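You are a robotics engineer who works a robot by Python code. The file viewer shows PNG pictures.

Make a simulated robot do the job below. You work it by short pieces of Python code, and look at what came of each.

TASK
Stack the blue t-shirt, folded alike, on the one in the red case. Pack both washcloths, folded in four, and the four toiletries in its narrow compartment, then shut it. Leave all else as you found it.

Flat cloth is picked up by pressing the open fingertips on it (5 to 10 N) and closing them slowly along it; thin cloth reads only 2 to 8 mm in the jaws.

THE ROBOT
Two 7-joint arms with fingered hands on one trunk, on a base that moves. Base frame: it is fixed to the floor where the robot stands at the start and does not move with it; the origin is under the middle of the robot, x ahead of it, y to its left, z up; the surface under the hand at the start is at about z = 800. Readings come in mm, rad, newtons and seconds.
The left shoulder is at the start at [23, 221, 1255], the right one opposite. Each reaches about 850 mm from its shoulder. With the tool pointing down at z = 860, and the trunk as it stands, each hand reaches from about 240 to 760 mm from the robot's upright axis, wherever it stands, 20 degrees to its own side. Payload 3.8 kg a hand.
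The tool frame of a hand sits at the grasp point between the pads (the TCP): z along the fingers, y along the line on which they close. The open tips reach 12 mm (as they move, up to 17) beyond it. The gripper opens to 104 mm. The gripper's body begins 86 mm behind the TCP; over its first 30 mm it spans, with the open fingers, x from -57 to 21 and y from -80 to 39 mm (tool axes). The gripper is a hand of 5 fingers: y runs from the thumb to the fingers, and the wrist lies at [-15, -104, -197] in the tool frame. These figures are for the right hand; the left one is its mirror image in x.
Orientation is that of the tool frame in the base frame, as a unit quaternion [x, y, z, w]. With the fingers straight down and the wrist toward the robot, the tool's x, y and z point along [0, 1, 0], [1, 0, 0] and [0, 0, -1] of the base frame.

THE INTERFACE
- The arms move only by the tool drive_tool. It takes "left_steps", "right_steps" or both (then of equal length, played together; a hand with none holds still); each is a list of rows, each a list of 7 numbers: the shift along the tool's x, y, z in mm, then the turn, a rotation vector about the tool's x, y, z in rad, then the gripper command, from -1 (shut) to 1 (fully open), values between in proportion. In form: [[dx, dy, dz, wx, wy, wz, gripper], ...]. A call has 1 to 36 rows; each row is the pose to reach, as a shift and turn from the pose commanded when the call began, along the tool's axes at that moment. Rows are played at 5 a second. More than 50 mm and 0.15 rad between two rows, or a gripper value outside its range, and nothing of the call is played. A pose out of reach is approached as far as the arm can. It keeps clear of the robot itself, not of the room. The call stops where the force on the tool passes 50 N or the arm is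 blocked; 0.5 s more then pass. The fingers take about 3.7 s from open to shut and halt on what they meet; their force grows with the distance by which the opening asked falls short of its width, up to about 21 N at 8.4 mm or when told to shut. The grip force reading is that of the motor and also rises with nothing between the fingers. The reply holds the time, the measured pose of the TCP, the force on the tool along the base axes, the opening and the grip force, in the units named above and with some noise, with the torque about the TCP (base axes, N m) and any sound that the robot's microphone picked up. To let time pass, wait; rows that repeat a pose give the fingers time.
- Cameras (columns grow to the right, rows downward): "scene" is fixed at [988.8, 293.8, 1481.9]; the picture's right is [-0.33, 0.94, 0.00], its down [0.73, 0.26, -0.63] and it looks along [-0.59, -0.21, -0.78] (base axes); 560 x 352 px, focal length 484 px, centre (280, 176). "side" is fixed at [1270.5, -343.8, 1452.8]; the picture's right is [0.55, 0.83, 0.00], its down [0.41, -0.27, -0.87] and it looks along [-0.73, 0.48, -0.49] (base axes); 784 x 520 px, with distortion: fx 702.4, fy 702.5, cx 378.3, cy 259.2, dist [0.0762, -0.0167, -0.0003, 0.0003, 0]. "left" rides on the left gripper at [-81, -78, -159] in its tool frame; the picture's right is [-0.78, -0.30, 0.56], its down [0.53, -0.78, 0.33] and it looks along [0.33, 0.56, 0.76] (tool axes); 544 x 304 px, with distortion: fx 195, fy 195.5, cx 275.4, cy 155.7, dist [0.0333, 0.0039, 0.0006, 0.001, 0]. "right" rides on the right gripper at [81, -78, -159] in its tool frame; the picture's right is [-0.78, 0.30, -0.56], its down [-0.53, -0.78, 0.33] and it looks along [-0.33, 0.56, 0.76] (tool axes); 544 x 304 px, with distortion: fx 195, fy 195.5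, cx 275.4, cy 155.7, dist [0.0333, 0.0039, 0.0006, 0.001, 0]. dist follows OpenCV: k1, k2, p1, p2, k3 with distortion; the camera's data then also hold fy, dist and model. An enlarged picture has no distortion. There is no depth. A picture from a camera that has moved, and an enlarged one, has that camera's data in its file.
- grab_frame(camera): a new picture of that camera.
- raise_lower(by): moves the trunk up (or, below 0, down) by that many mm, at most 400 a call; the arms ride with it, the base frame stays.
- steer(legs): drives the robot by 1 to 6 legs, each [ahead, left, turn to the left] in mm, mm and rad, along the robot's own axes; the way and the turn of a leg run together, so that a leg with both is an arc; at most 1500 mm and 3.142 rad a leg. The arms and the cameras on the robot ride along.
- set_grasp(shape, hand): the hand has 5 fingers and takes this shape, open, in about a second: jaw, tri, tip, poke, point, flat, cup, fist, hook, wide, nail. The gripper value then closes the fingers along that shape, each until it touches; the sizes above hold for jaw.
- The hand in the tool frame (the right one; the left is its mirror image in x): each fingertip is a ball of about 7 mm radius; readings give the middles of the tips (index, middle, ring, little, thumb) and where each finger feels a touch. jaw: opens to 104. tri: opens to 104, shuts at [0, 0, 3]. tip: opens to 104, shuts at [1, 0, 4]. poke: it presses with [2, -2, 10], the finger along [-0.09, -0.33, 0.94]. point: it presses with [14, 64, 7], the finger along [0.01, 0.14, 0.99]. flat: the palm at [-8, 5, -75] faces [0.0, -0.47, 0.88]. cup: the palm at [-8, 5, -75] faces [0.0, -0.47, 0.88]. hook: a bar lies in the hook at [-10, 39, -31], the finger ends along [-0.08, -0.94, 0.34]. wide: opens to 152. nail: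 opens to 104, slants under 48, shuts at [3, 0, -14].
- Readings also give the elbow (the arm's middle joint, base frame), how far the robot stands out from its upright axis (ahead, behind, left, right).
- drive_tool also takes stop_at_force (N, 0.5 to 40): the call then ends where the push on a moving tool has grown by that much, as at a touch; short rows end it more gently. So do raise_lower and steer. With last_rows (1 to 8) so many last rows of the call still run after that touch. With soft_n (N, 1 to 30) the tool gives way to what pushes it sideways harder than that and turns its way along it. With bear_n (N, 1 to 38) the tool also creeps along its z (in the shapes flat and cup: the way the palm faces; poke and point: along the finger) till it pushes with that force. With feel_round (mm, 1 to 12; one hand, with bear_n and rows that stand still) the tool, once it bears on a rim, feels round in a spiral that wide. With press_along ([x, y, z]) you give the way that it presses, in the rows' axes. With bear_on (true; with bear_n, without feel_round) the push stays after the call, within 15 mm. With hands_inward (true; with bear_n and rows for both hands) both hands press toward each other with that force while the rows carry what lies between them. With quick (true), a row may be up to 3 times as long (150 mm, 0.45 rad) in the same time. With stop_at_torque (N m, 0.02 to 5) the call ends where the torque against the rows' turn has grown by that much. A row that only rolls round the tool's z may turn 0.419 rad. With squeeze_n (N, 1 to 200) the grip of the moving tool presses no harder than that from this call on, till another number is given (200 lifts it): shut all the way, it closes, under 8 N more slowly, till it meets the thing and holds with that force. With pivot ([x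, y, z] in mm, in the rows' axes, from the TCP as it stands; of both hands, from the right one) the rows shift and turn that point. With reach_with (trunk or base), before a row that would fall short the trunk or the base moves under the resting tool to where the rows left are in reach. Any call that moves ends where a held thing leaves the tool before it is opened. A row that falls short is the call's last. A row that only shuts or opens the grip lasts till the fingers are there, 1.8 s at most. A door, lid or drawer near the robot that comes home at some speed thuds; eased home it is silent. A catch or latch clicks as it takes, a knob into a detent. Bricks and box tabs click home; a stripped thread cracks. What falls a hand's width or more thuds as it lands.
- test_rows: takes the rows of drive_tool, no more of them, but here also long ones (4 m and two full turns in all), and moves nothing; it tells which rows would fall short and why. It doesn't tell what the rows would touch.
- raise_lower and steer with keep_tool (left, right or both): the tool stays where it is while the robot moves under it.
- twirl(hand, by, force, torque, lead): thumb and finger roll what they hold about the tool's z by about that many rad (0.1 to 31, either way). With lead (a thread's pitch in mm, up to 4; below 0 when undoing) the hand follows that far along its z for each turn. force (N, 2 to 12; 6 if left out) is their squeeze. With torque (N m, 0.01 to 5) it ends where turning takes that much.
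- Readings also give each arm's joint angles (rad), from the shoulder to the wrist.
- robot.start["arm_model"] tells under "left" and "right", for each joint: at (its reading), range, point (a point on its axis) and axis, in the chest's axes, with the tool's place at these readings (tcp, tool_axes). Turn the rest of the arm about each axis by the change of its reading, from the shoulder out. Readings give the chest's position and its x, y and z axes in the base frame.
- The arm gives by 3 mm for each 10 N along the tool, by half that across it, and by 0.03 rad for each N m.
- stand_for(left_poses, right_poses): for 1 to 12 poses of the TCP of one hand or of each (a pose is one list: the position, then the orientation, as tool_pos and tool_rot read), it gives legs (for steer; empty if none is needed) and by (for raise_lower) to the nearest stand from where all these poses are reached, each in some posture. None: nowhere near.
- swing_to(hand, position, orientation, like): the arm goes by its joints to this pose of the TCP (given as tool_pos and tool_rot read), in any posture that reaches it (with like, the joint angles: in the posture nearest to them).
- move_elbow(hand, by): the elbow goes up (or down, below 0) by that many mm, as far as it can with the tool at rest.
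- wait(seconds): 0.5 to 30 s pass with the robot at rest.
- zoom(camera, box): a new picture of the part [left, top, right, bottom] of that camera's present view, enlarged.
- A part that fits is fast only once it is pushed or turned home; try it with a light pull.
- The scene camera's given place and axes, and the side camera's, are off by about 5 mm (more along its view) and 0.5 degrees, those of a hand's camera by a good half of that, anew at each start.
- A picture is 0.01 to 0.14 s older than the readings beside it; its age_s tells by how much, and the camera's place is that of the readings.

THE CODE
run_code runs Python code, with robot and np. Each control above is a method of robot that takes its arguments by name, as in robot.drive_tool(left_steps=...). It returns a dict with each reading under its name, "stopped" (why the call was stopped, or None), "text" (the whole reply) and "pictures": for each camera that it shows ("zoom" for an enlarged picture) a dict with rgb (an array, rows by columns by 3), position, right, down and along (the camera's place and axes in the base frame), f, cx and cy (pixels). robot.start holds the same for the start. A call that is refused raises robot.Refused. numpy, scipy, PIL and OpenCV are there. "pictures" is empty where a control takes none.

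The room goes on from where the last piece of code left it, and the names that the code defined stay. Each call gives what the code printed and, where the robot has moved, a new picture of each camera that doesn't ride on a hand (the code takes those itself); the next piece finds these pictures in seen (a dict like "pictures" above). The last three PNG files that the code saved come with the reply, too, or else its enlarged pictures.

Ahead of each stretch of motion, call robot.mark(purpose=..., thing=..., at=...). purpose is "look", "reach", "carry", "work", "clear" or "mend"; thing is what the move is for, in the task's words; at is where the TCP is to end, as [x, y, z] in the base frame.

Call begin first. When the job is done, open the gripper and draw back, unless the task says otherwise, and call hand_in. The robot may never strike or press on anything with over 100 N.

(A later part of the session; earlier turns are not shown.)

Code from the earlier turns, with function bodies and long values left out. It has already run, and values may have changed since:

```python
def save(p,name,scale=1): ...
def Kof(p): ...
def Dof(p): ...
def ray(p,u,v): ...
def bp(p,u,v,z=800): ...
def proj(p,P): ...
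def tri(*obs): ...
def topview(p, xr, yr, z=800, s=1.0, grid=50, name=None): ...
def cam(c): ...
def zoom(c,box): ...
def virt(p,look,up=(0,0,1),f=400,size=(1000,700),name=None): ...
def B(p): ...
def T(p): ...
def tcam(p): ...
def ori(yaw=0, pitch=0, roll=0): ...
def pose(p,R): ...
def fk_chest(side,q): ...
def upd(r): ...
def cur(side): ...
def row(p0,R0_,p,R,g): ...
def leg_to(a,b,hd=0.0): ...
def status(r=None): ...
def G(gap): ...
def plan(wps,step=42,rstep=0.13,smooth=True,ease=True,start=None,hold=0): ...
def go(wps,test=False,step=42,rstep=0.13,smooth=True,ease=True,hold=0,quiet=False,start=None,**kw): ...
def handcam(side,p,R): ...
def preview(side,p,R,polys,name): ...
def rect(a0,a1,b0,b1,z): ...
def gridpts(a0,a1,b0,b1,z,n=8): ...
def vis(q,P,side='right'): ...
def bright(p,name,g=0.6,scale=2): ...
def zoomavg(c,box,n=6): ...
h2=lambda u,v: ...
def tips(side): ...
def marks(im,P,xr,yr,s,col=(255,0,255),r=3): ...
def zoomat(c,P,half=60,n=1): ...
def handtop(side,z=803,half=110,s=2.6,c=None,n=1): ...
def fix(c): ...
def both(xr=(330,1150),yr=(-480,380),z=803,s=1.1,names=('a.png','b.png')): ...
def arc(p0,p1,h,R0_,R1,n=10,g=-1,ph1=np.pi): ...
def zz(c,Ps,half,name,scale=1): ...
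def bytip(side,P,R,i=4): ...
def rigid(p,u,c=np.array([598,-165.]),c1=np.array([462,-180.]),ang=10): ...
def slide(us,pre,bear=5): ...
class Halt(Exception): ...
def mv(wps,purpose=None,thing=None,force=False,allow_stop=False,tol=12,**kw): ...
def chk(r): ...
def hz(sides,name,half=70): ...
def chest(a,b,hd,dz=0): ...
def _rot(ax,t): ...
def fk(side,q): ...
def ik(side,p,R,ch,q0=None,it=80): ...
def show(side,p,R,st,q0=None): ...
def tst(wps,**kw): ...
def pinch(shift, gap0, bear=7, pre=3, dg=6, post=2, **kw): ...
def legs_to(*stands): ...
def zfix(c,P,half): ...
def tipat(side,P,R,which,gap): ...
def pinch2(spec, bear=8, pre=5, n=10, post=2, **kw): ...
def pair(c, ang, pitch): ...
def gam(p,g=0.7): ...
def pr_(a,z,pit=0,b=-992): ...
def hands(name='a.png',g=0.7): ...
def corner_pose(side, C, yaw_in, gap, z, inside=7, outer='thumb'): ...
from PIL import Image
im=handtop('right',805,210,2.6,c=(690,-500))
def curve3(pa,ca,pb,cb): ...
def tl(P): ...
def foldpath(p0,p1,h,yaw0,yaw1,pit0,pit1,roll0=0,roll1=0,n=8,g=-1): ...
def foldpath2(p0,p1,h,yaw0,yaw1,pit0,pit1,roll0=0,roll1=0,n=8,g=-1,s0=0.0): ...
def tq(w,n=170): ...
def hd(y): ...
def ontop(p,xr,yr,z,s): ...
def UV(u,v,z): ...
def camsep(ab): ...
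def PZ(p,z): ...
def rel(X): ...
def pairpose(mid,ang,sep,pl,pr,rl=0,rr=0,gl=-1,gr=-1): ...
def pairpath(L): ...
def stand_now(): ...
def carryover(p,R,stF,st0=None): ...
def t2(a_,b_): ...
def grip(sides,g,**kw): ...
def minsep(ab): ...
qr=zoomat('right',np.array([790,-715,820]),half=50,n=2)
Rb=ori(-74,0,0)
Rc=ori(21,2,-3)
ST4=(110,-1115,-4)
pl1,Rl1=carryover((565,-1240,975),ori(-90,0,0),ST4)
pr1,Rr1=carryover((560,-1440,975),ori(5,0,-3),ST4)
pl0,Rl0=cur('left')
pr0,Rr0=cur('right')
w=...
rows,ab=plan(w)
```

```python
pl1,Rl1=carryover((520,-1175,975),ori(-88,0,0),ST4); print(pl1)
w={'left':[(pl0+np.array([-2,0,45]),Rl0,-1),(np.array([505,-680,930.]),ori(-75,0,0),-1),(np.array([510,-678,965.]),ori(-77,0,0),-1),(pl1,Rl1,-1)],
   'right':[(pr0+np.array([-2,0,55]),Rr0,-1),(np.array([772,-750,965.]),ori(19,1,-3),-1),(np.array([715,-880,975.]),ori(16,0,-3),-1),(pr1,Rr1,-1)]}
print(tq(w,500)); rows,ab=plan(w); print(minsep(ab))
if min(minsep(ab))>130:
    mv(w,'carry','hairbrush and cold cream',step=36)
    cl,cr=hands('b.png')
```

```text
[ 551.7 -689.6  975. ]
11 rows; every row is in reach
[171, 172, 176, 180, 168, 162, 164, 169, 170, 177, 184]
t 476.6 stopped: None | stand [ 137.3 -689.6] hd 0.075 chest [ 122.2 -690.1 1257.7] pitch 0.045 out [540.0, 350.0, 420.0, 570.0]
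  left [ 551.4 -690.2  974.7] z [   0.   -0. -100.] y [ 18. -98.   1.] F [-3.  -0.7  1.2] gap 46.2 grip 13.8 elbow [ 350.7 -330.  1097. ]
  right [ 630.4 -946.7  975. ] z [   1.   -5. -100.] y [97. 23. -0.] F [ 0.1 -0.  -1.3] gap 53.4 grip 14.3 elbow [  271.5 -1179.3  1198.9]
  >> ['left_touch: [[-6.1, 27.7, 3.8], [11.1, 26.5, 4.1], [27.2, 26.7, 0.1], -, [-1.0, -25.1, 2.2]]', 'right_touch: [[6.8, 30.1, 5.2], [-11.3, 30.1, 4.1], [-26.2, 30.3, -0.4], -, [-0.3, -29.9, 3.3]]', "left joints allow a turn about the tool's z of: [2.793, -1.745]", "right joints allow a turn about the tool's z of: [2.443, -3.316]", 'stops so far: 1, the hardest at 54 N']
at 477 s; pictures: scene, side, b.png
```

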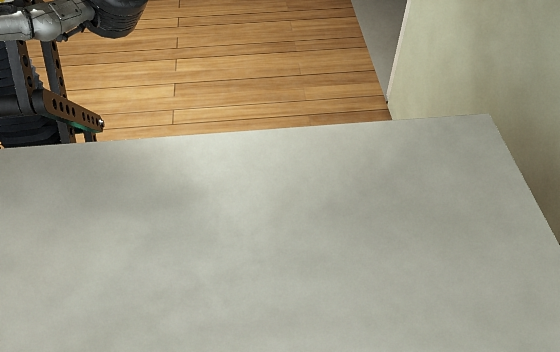

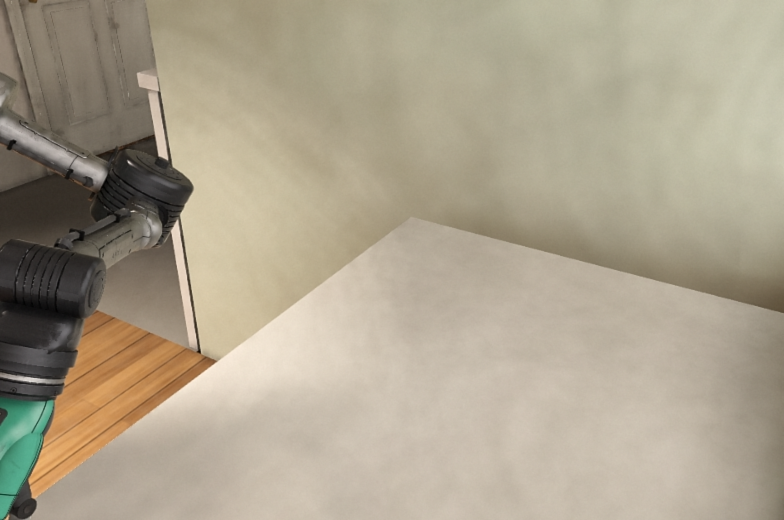

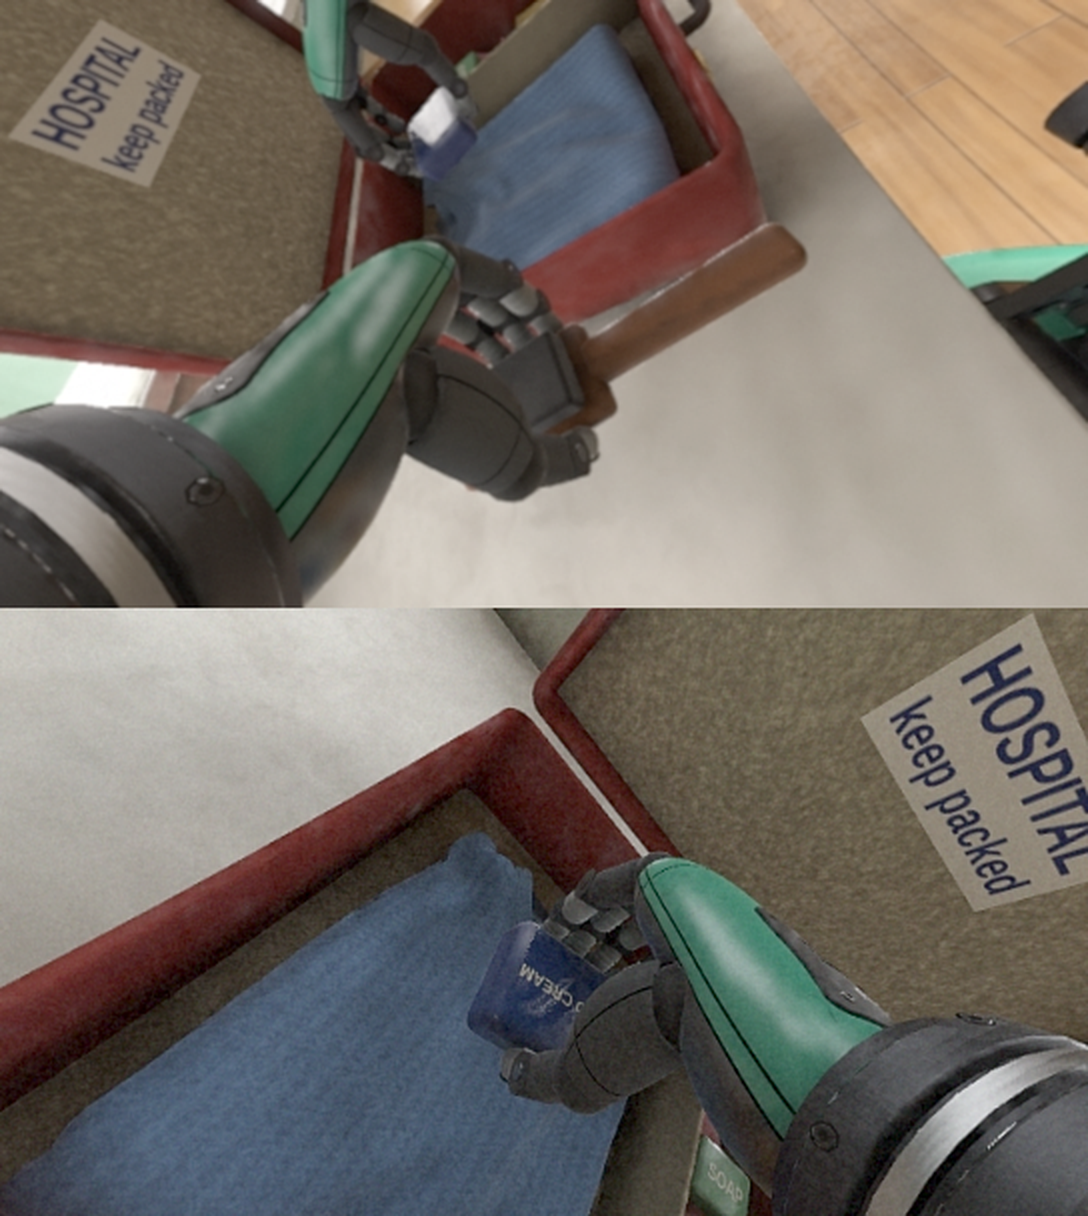

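```python
lidL1,lidR1=cl,cr
print('label',tri((cl,150/2,187/2),(cr,862/2,(717-608)/2)),tri((cl,200/2,76/2),(cr,975/2,(910-608)/2)),tri((cl,9/2,135/2),(cr,1031/2,(614-608)/2)))
robot.mark(purpose='carry',thing='hairbrush and cold cream',at=[float(x) for x in B((520,-1175,975))])
r=upd(robot.steer(legs=legs_to(ST4))); status()
cl,cr=hands('a.png')
topview(cl,(400,760),(-1400,-1150),z=828,s=2.6,name='b.png')
```

```text
label (array([ 898.2, -985.2, 1094.1]), [0.4, 0.4]) (array([  893.4, -1166.2,  1094.9]), [2.0, 2.0]) (array([ 909. , -986.5, 1169.4]), [2.2, 2.2])
t 479.9 stopped: None | stand [  112.5 -1115.4] hd -0.075 chest [   93.9 -1111.3  1257.7] pitch 0.045 out [540.0, 360.0, 420.0, 570.0]
  left [  517.8 -1174.8   974.1] z [   0.   -1. -100.] y [   3. -100.    1.] F [-2.9 -0.3  1.1] gap 46.7 grip 13.7 elbow [ 372.7 -789.6 1095.8]
  right [  558.7 -1440.8   975. ] z [   0.   -5. -100.] y [100.   9.  -0.] F [ 0.3 -0.1 -0.8] gap 53.4 grip 13.8 elbow [  170.5 -1618.3  1197.8]
at 480 s; pictures: scene, side, a.png, b.png
```

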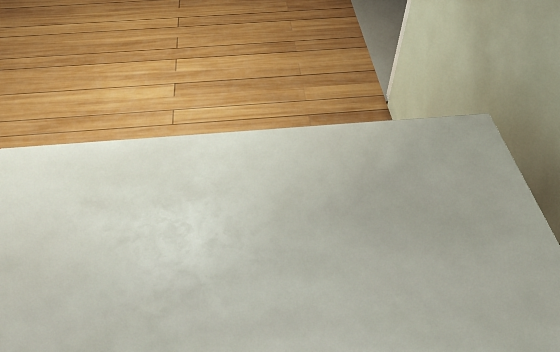

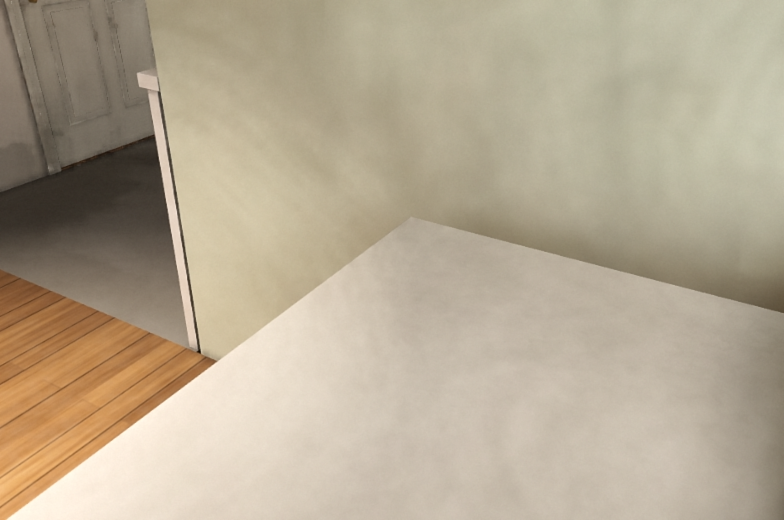

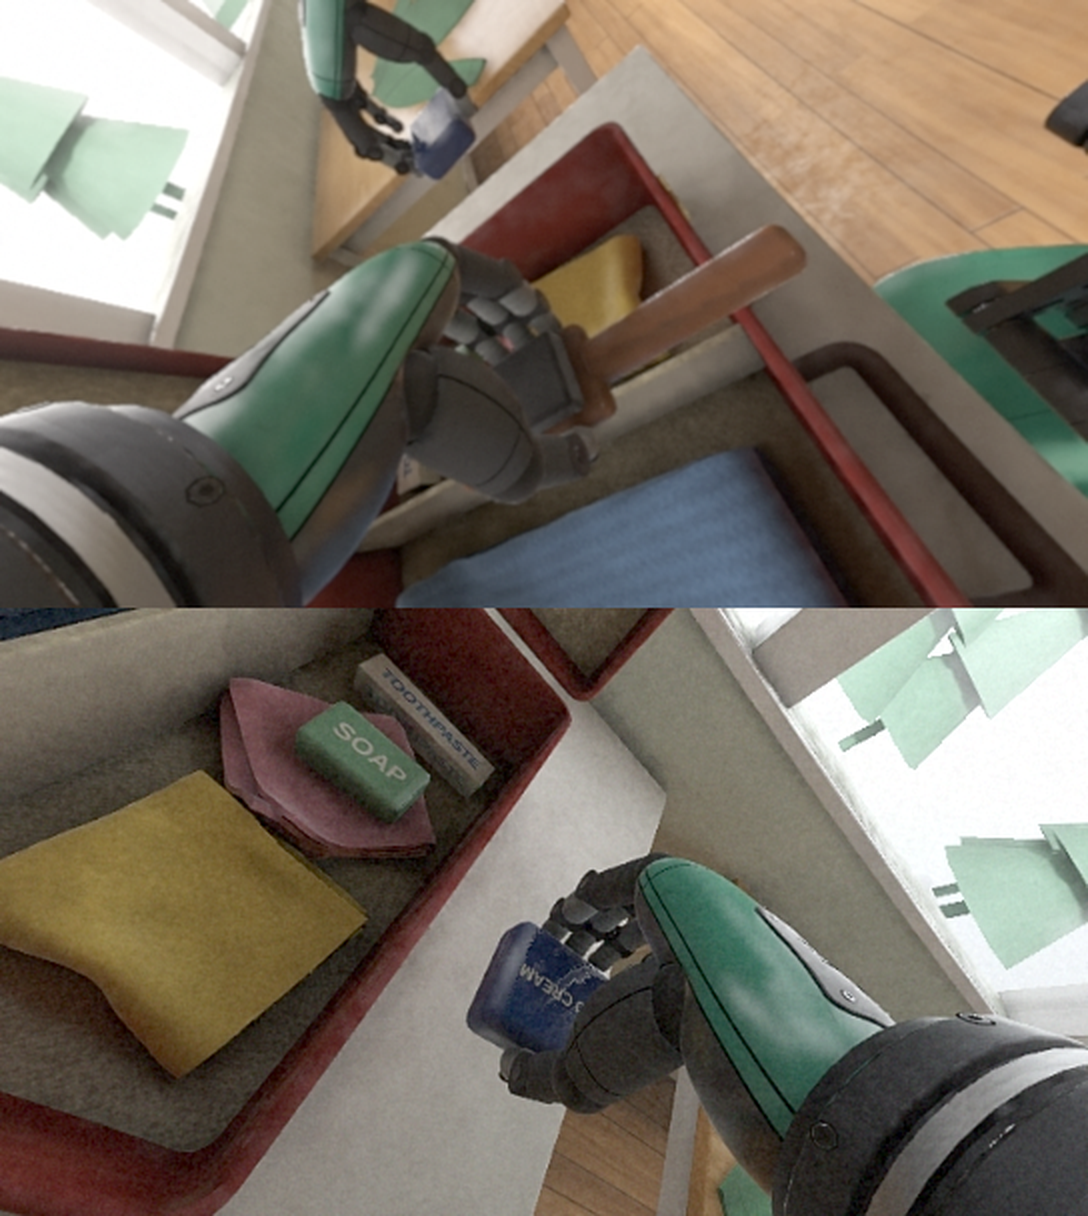

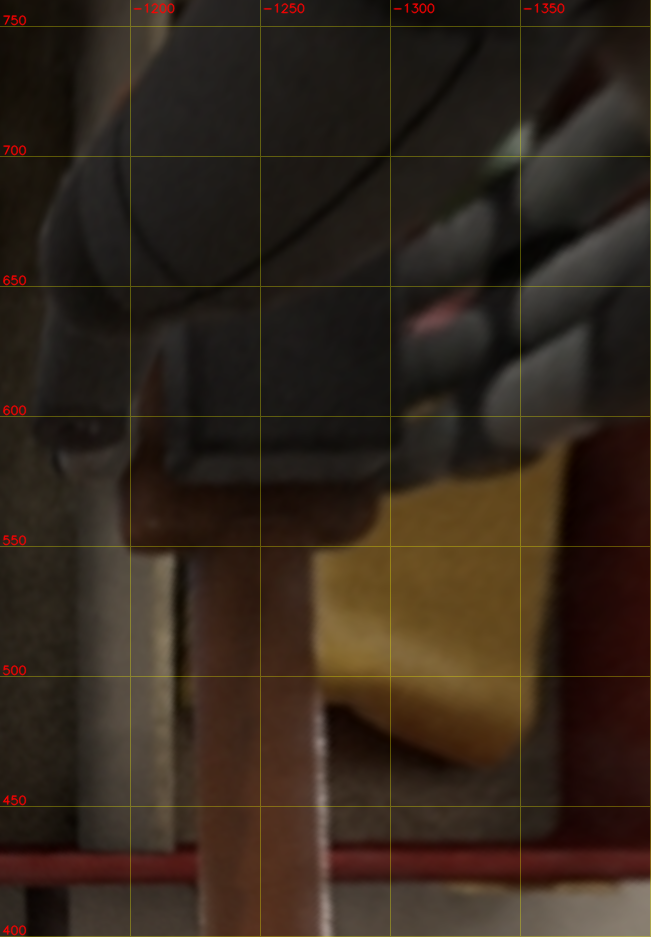

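```python
pl0,Rl0=cur('left'); he=bp(cl,790/2,243/2,976); print('handle end',he,he-pl0,'front wall inner',bp(cl,770/2,372/2,910),bp(cl,660/2,235/2,808))
Rb=ori(-89.5,-2,0)
w={'left':[(np.array([560,-1235,945.]),Rb,-1),(np.array([567,-1244,868.]),Rb,-1)]}
print(tq(w,400))
mv(w,'carry','hairbrush',step=32)
cl,cr=hands('a.png')
```

```text
handle end [  402.6 -1177.3   976. ] [-115.2   -2.5    1.9] front wall inner [  433.5 -1154.    910. ] [  447.4 -1339.2   808. ]
5 rows; every row is in reach
t 481.7 stopped: None | stand [  112.4 -1115.3] hd -0.075 chest [   93.6 -1112.4  1257.7] pitch 0.045 out [540.0, 360.0, 330.0, 570.0]
  left [  566.5 -1245.1   868.1] z [   0.    4. -100.] y [   1. -100.   -4.] F [-2.9 -0.3  0.9] gap 46.7 grip 13.8 elbow [ 382.9 -883.9 1079.1]
  right [  558.7 -1441.7   975. ] z [   0.   -5. -100.] y [100.   9.  -0.] F [ 0.   0.1 -1. ] gap 53.6 grip 14.2 elbow [  170.5 -1618.3  1197.8]
  >> ['left_touch: [[-5.7, 27.1, 4.4], [10.6, 26.9, 3.0], [27.1, 26.6, 0.4], -, [-1.1, -25.4, 3.0]]', 'right_touch: [[6.0, 30.4, 3.6], [-9.9, 29.8, 3.3], [-27.0, 29.1, 0.5], -, [1.3, -29.2, 3.8]]', "left joints allow a turn about the tool's z of: [0.873, -2.269]", 'stops so far: 1, the hardest at 54 N']
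at 482 s; pictures: scene, side, a.png
```

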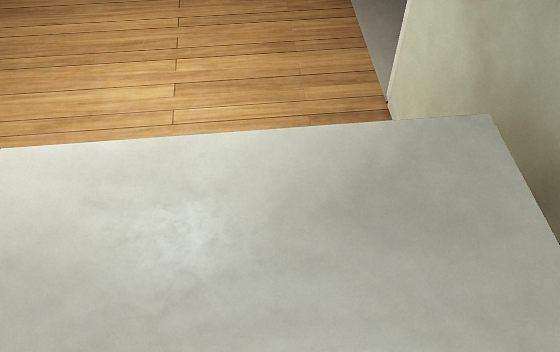

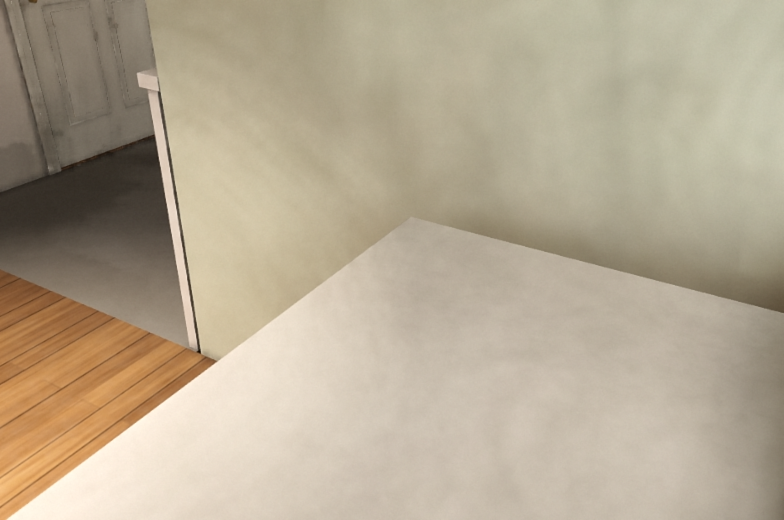

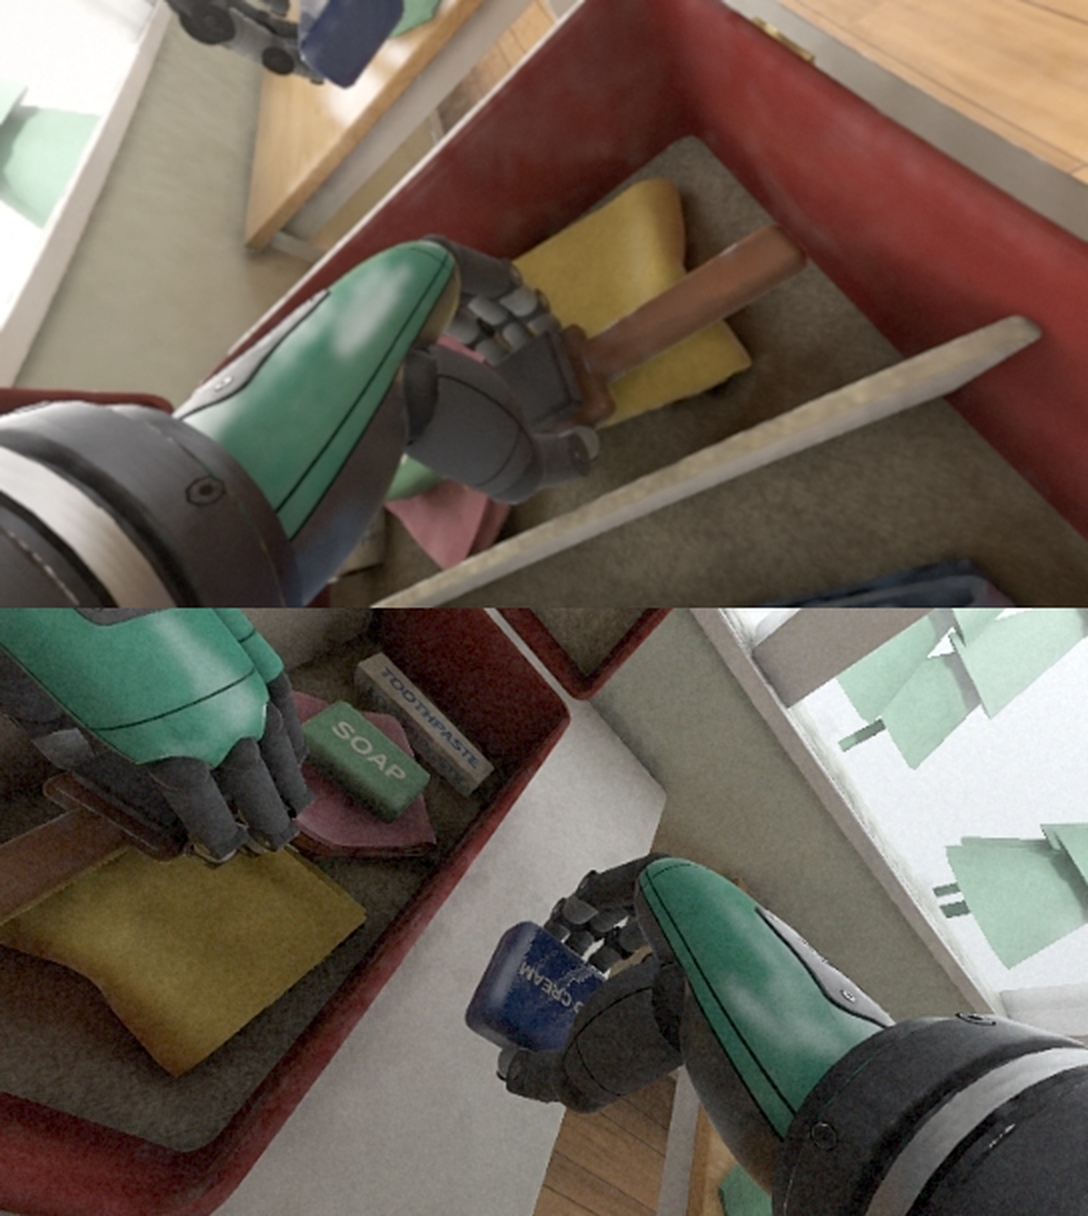

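```python
mv({'left':[(np.array([564,-1246,836.]),ori(-89.5,0,0),-1)]},'carry','hairbrush',step=10,allow_stop=True,stop_at_force=2.5)
cl,cr=hands('a.png')
```

```text
t 483.7 stopped: stopped in row 5 (left hand): the force on the tool changed by as much as was asked; the commanded pose now lies on the row's line, as far along as the tool got | stand [  112.4 -1115.3] hd -0.075 chest [   93.5 -1112.4  1257.7] pitch 0.045 out [540.0, 360.0, 330.0, 570.0]
  left [  564.6 -1245.8   839.6] z [  -0.    0. -100.] y [   1. -100.   -0.] F [-0.3  0.8  1. ] gap 46.4 grip 13.6 elbow [ 374.5 -885.4 1067.2]
  right [  558.6 -1441.5   975. ] z [   0.   -5. -100.] y [100.   9.  -0.] F [-0.   0.2 -0.8] gap 53.4 grip 14.2 elbow [  170.5 -1618.3  1197.8]
  >> ['left_touch: [[-6.7, 26.8, 3.9], [11.4, 25.9, 2.9], [26.7, 26.0, 0.3], -, [-1.0, -25.9, 3.5]]', 'right_touch: [[5.5, 30.4, 3.8], [-9.7, 29.6, 3.9], [-27.5, 30.1, 0.1], -, [0.5, -30.0, 3.9]]', "left joints allow a turn about the tool's z of: [0.873, -2.094]", 'stops so far: 1, the hardest at 54 N', "stopped in row 5 (left hand): the force on the tool changed by as much as was asked; the commanded pose now lies on the row's line, as far along as the tool got"]
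at 484 s; pictures: scene, side, a.png
```

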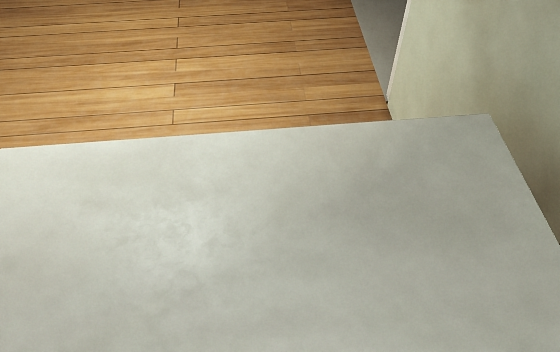

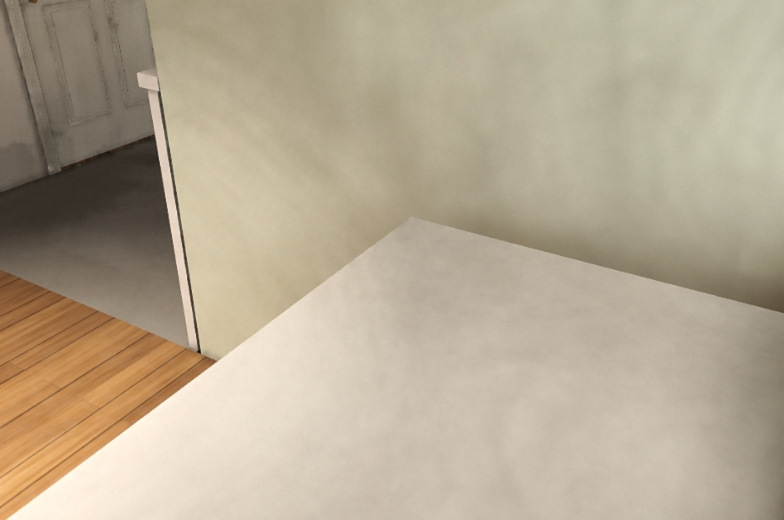

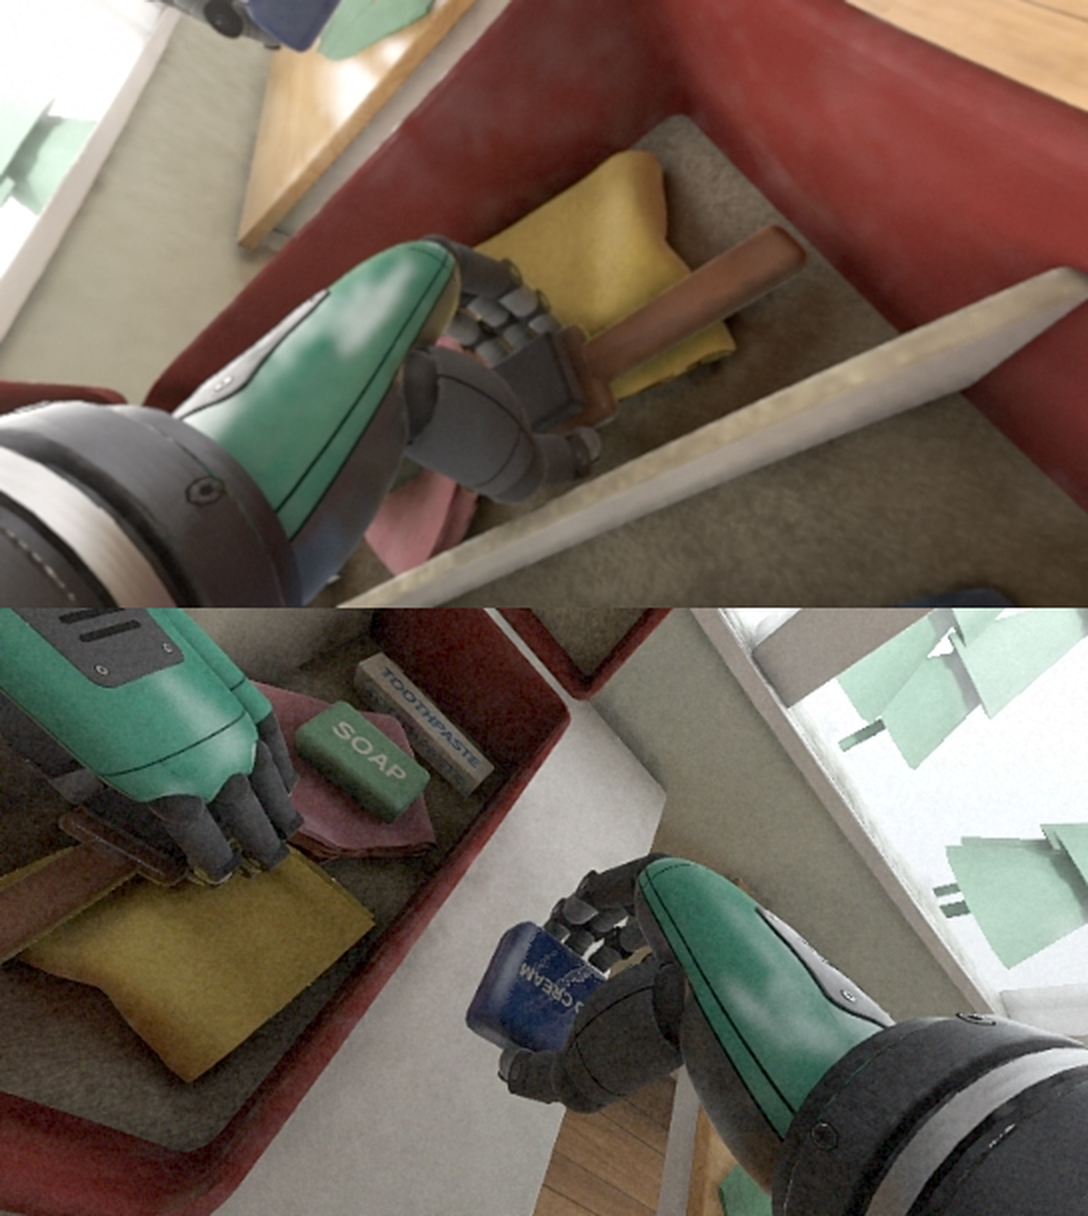

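```python
pl0,Rl0=cur('left'); pr0,Rr0=cur('right')
robot.mark(purpose='clear',thing='hairbrush',at=[float(x) for x in B((600,-1020,1230))])
grip(['left'],G(62))
Rc=ori(1,1,-3)
w={'left':[(pl0+np.array([0,0,55]),Rl0,G(62)),(np.array([566,-1215,975.]),ori(-82,3,0),G(62)),(np.array([590,-1090,1090.]),ori(-50,22,0),G(62)),(np.array([630,-1030,1210.]),ori(-15,48,0),G(62)),(np.array([660,-1020,1270.]),ori(0,60,0),G(62))],
   'right':[(pr0,Rr0,-1),(pr0+np.array([0,3,0]),Rr0,-1),(np.array([552,-1385,970.]),ori(3,0,-3),-1),(np.array([546,-1312,950.]),Rc,-1),(np.array([545,-1308,890.]),Rc,-1)]}
print(tq(w,600)); rows,ab=plan(w); print(minsep(ab))
```

```text
t 484.9 stopped: None | stand [  112.4 -1115.4] hd -0.075 chest [   93.5 -1112.4  1257.7] pitch 0.045 out [540.0, 360.0, 330.0, 570.0]
  left [  564.6 -1246.1   839.6] z [  -0.    0. -100.] y [   1. -100.   -0.] F [-0.   0.7  0.1] gap 62.5 grip 0.1 elbow [ 374.3 -886.1 1067. ]
  right [  558.6 -1441.6   975.1] z [   0.   -5. -100.] y [100.   9.  -0.] F [ 0.1  0.  -0.9] gap 53.4 grip 13.6 elbow [  170.5 -1618.3  1197.8]
['right_touch: [[6.3, 30.0, 3.9], [-11.3, 30.3, 4.4], [-27.5, 29.4, -0.3], -, [0.5, -29.4, 2.6]]']
18 rows; every row is in reach
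[173, 159, 168, 178, 189, 206, 222, 240, 245, 246, 247, 245, 234, 226, 224, 232, 253, 268]
at 485 s; pictures: scene, side
```

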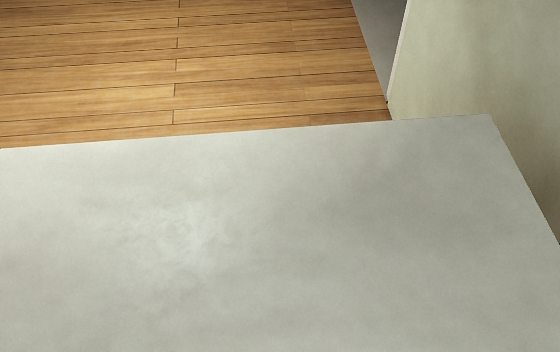

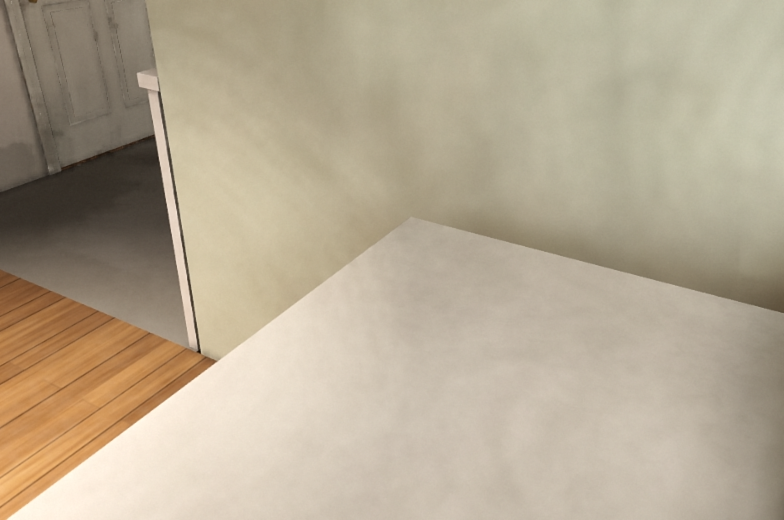

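```python
mv({'right':w['right'],'left':w['left']},'carry','cold cream',step=40)
cl,cr=hands('a.png')
topview(cr,(420,720),(-1400,-1150),z=832,s=2.8,name='b.png')
```

```text
t 489.0 stopped: None | stand [  112.4 -1115.4] hd -0.073 chest [   93.6 -1112.4  1257.7] pitch 0.045 out [580.0, 360.0, 420.0, 520.0]
  left [  660.3 -1019.8  1270.3] z [ 86.  -0. -50.] y [50.  0. 86.] F [ 1.7 -0.  -1.9] gap 62.5 grip 0.1 elbow [ 338.1 -773.8 1067.1]
  right [  544.6 -1308.3   889.8] z [   1.   -5. -100.] y [100.   2.   1.] F [ 0.   0.  -0.7] gap 53.4 grip 13.8 elbow [  224.9 -1565.6  1107.9]
  >> ['right_touch: [[6.6, 30.4, 3.3], [-11.0, 30.3, 3.3], [-26.7, 30.3, -0.2], -, [-0.1, -29.8, 3.1]]', "left joints allow a turn about the tool's z of: [4.887, -1.745]", "right joints allow a turn about the tool's z of: [1.047, -3.84]", 'stops so far: 1, the hardest at 54 N']
at 489 s; pictures: scene, side, a.png, b.png
```

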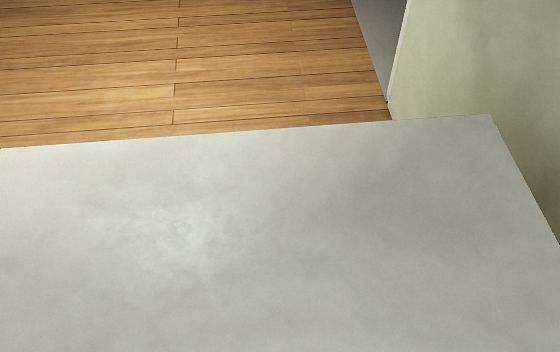

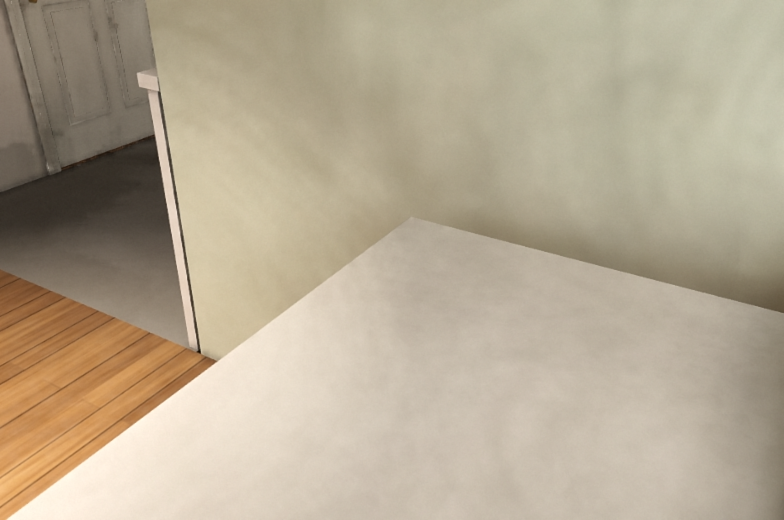

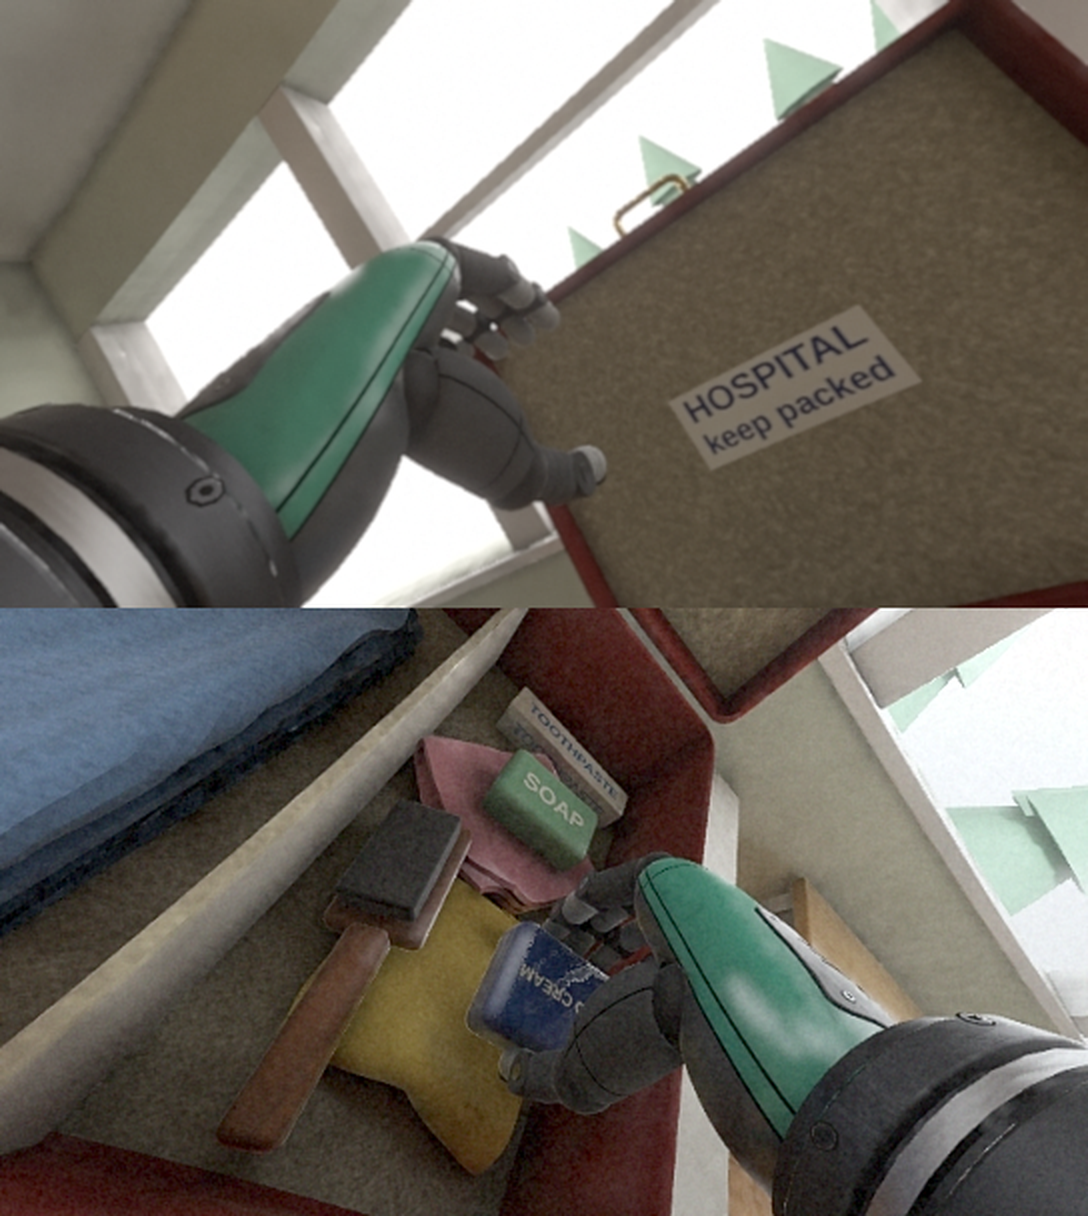

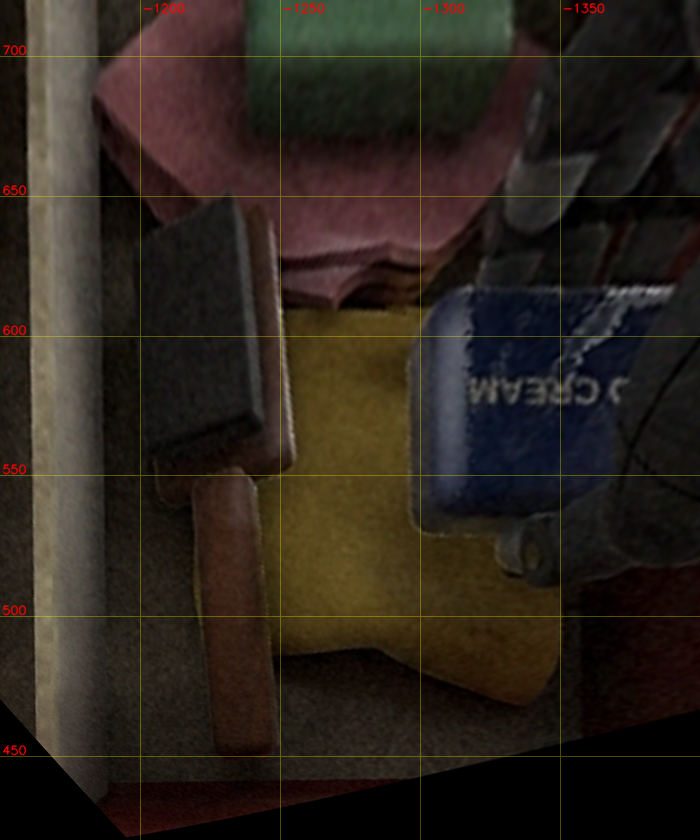

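```python
mv({'right':[(np.array([547,-1300,868.]),Rc,-1),(np.array([547,-1300,842.]),Rc,-1)]},'carry','cold cream',step=12,allow_stop=True,stop_at_force=3)
ql=zoomat('left',np.array([925,-1095,1365]),half=50,n=3); bright(ql,'b.png',0.7,2)
cl,cr=hands('a.png')
```

```text
t 491.6 stopped: stopped in row 6 (right hand): the force on the tool changed by as much as was asked; the commanded pose now lies on the row's line, as far along as the tool got | stand [  112.4 -1115.3] hd -0.075 chest [   93.5 -1112.2  1257.7] pitch 0.045 out [570.0, 360.0, 430.0, 500.0]
  left [  660.  -1019.6  1270. ] z [ 86.  -0. -50.] y [50. -0. 86.] F [ 2.   0.3 -2. ] gap 62.5 grip 0.0 elbow [ 337.3 -773.5 1066.9]
  right [  547.9 -1299.5   849.6] z [   2.   -5. -100.] y [100.   1.   2.] F [ 0.7 -0.1  1.3] gap 53.2 grip 13.8 elbow [  225.9 -1551.5  1089.8]
  >> ['right_touch: [[5.7, 30.6, 4.7], [-11.5, 30.4, 3.9], [-27.0, 30.1, 0.4], -, [-0.4, -30.2, 3.1]]', "right joints allow a turn about the tool's z of: [1.222, -3.84]", 'stops so far: 1, the hardest at 54 N', "stopped in row 6 (right hand): the force on the tool changed by as much as was asked; the commanded pose now lies on the row's line, as far along as the tool got"]
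at 492 s; pictures: scene, side, b.png, a.png
```

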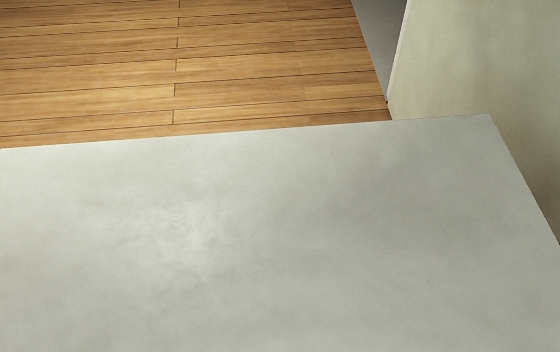

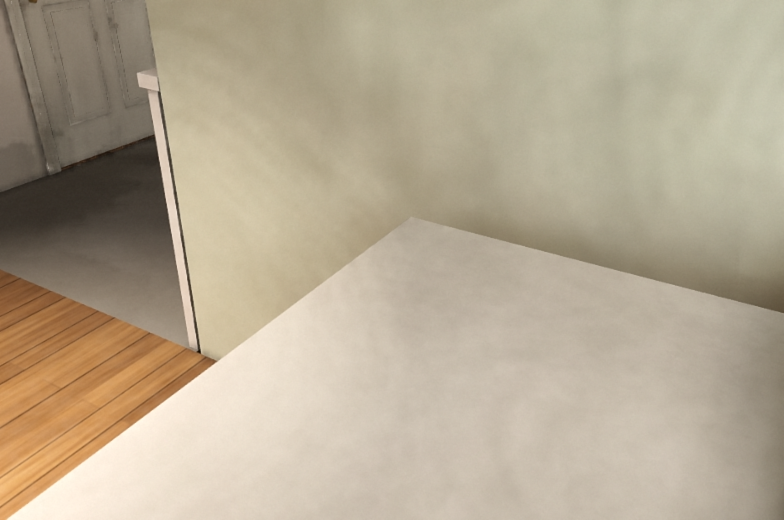

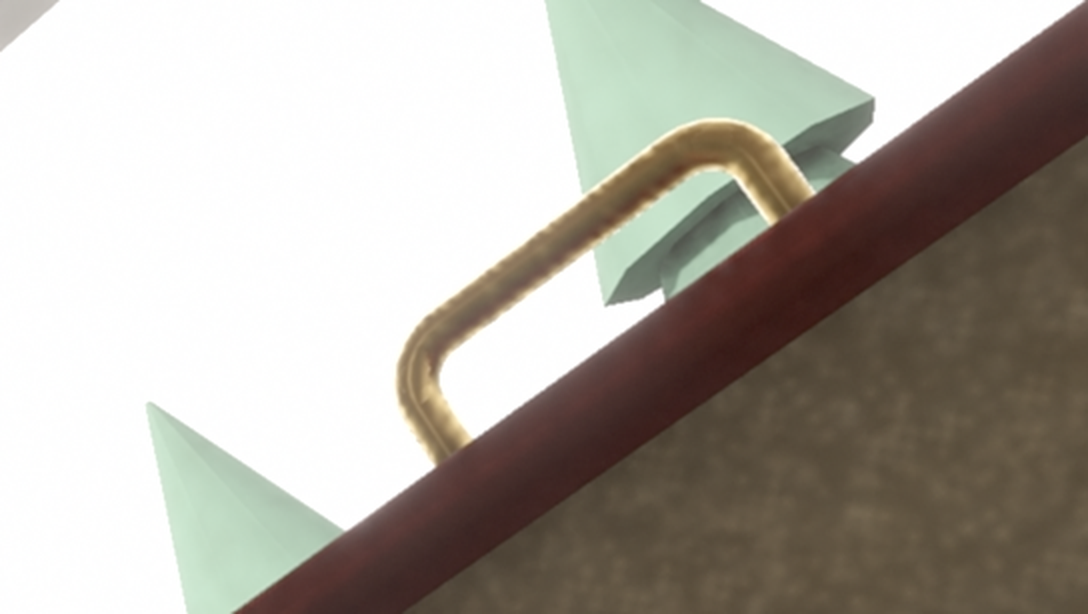

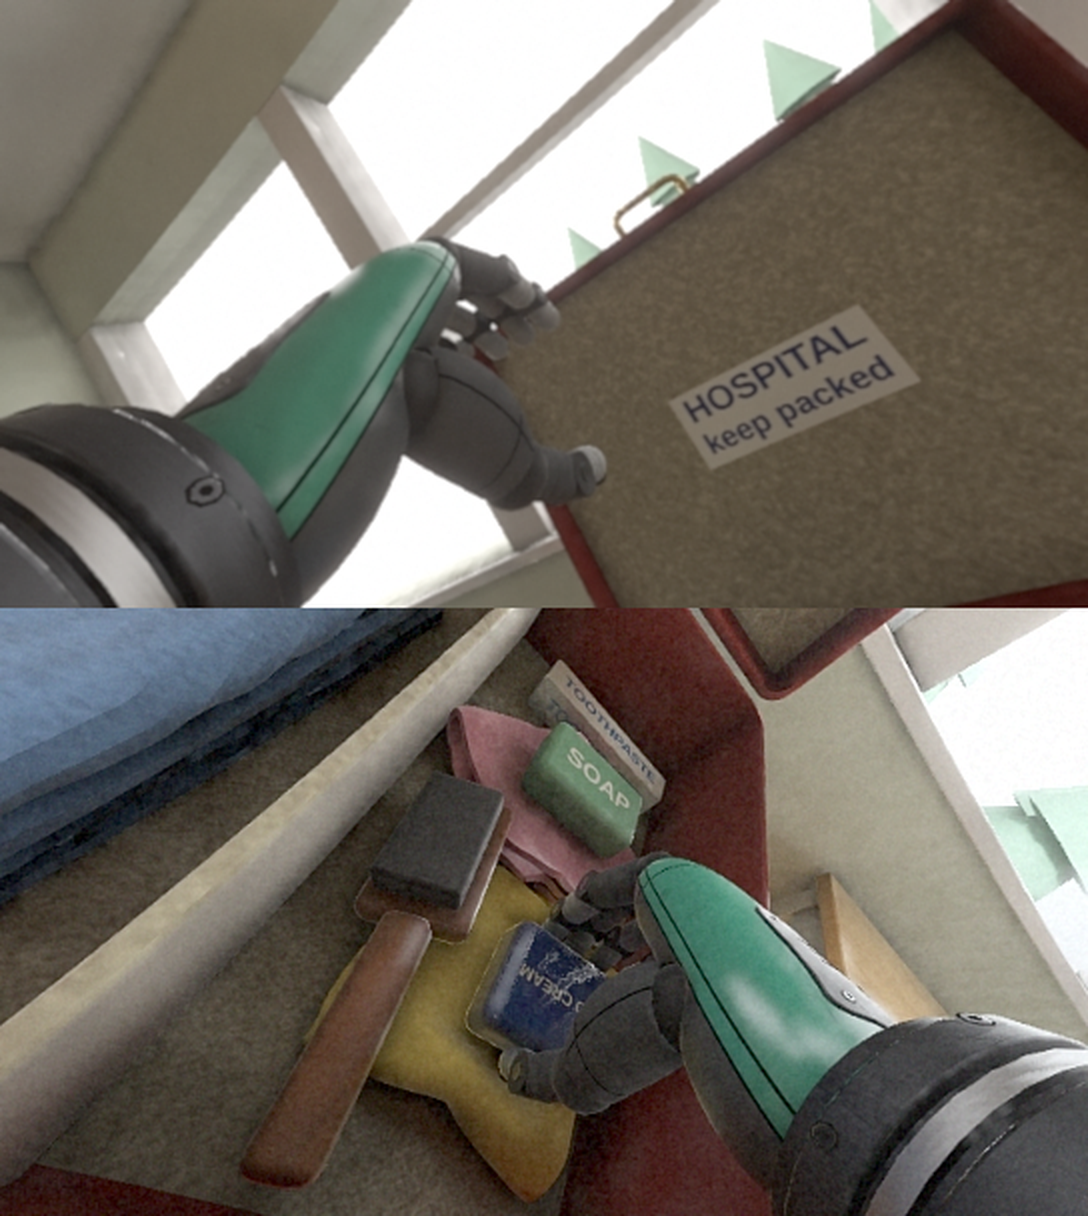

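```python
pr0,Rr0=cur('right')
robot.mark(purpose='clear',thing='cold cream',at=[float(x) for x in B((560,-1400,1010))])
grip(['right'],G(70))
mv({'right':[(pr0+np.array([0,0,60]),Rr0,G(70)),(np.array([548,-1320,970.]),ori(3,1,-2),G(70)),(np.array([560,-1375,1020.]),ori(12,3,0),G(70))]},'clear','cold cream',step=36)
cr=tcam(zoomavg('right',[0,0,544,304],3)) if False else tcam(cam('right'))
qr=zoomat('right',np.array([640,-1270,830]),half=150,n=3); bright(qr,'a.png',0.6,2)
im=topview(qr,(420,880),(-1400,-1150),z=835,s=2.2); Image.fromarray((255*(np.array(im)/255.)**0.6).astype(np.uint8)).save('b.png')
bright(cr,'c.png',0.7,2)
```

```text
t 492.9 stopped: None | stand [  112.4 -1115.3] hd -0.075 chest [   93.4 -1112.2  1257.7] pitch 0.045 out [570.0, 360.0, 430.0, 500.0]
  left [  660.  -1019.7  1270.1] z [ 86.  -0. -50.] y [50. -0. 86.] F [ 2.3  0.2 -1.9] gap 62.5 grip 0.0 elbow [ 337.3 -773.5 1066.9]
  right [  547.4 -1299.7   848.5] z [   2.   -5. -100.] y [100.   1.   2.] F [ 0.1 -0.2 -0.4] gap 66.7 grip 2.9 elbow [  224.5 -1552.2  1090. ]
[]
t 494.0 stopped: stopped in row 4 (right hand): the held thing left the tool; the commanded pose is now the measured one | stand [  112.4 -1115.3] hd -0.075 chest [   93.2 -1112.3  1257.7] pitch 0.044 out [570.0, 360.0, 430.0, 520.0]
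  left [  659.7 -1019.8  1270.2] z [ 86.  -0. -50.] y [50. -0. 86.] F [ 1.7  0.4 -2.3] gap 62.5 grip 0.0 elbow [ 337.6 -772.5 1067. ]
  right [  546.9 -1303.9   933. ] z [   2.   -4. -100.] y [100.   3.   2.] F [ 0.2 -0.5 -0.3] gap 70.9 grip 0.0 elbow [  229.3 -1567.6  1116.1]
  >> ["right joints allow a turn about the tool's z of: [1.92, -3.84]", 'stops so far: 1, the hardest at 54 N', 'stopped in row 4 (right hand): the held thing left the tool; the commanded pose is now the measured one']
Traceback (most recent call last):
  File "code221", line 4, in <module>
    mv({'right':[(pr0+np.array([0,0,60]),Rr0,G(70)),(np.array([548,-1320,970.]),ori(3,1,-2),G(70)),(np.array([560,-1375,1020.]),ori(12,3,0),G(70))]},'clear','cold cream',step=36)
    ~~^^^^^^^^^^^^^^^^^^^^^^^^^^^^^^^^^^^^^^^^^^^^^^^^^^^^^^^^^^^^^^^^^^^^^^^^^^^^^^^^^^^^^^^^^^^^^^^^^^^^^^^^^^^^^^^^^^^^^^^^^^^^^^^^^^^^^^^^^^^^^^^^^^^^^^^^^^^^^^^^^^^^^^^^^^^^
  File "code26", line 13, in mv
    if r['stopped']: raise Halt('stopped: '+str(r['stopped']))
                     ^^^^^^^^^^^^^^^^^^^^^^^^^^^^^^^^^^^^^^^^^
Halt: stopped: stopped in row 4 (right hand): the held thing left the tool; the commanded pose is now the measured one
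at 494 s; pictures: scene, side
```

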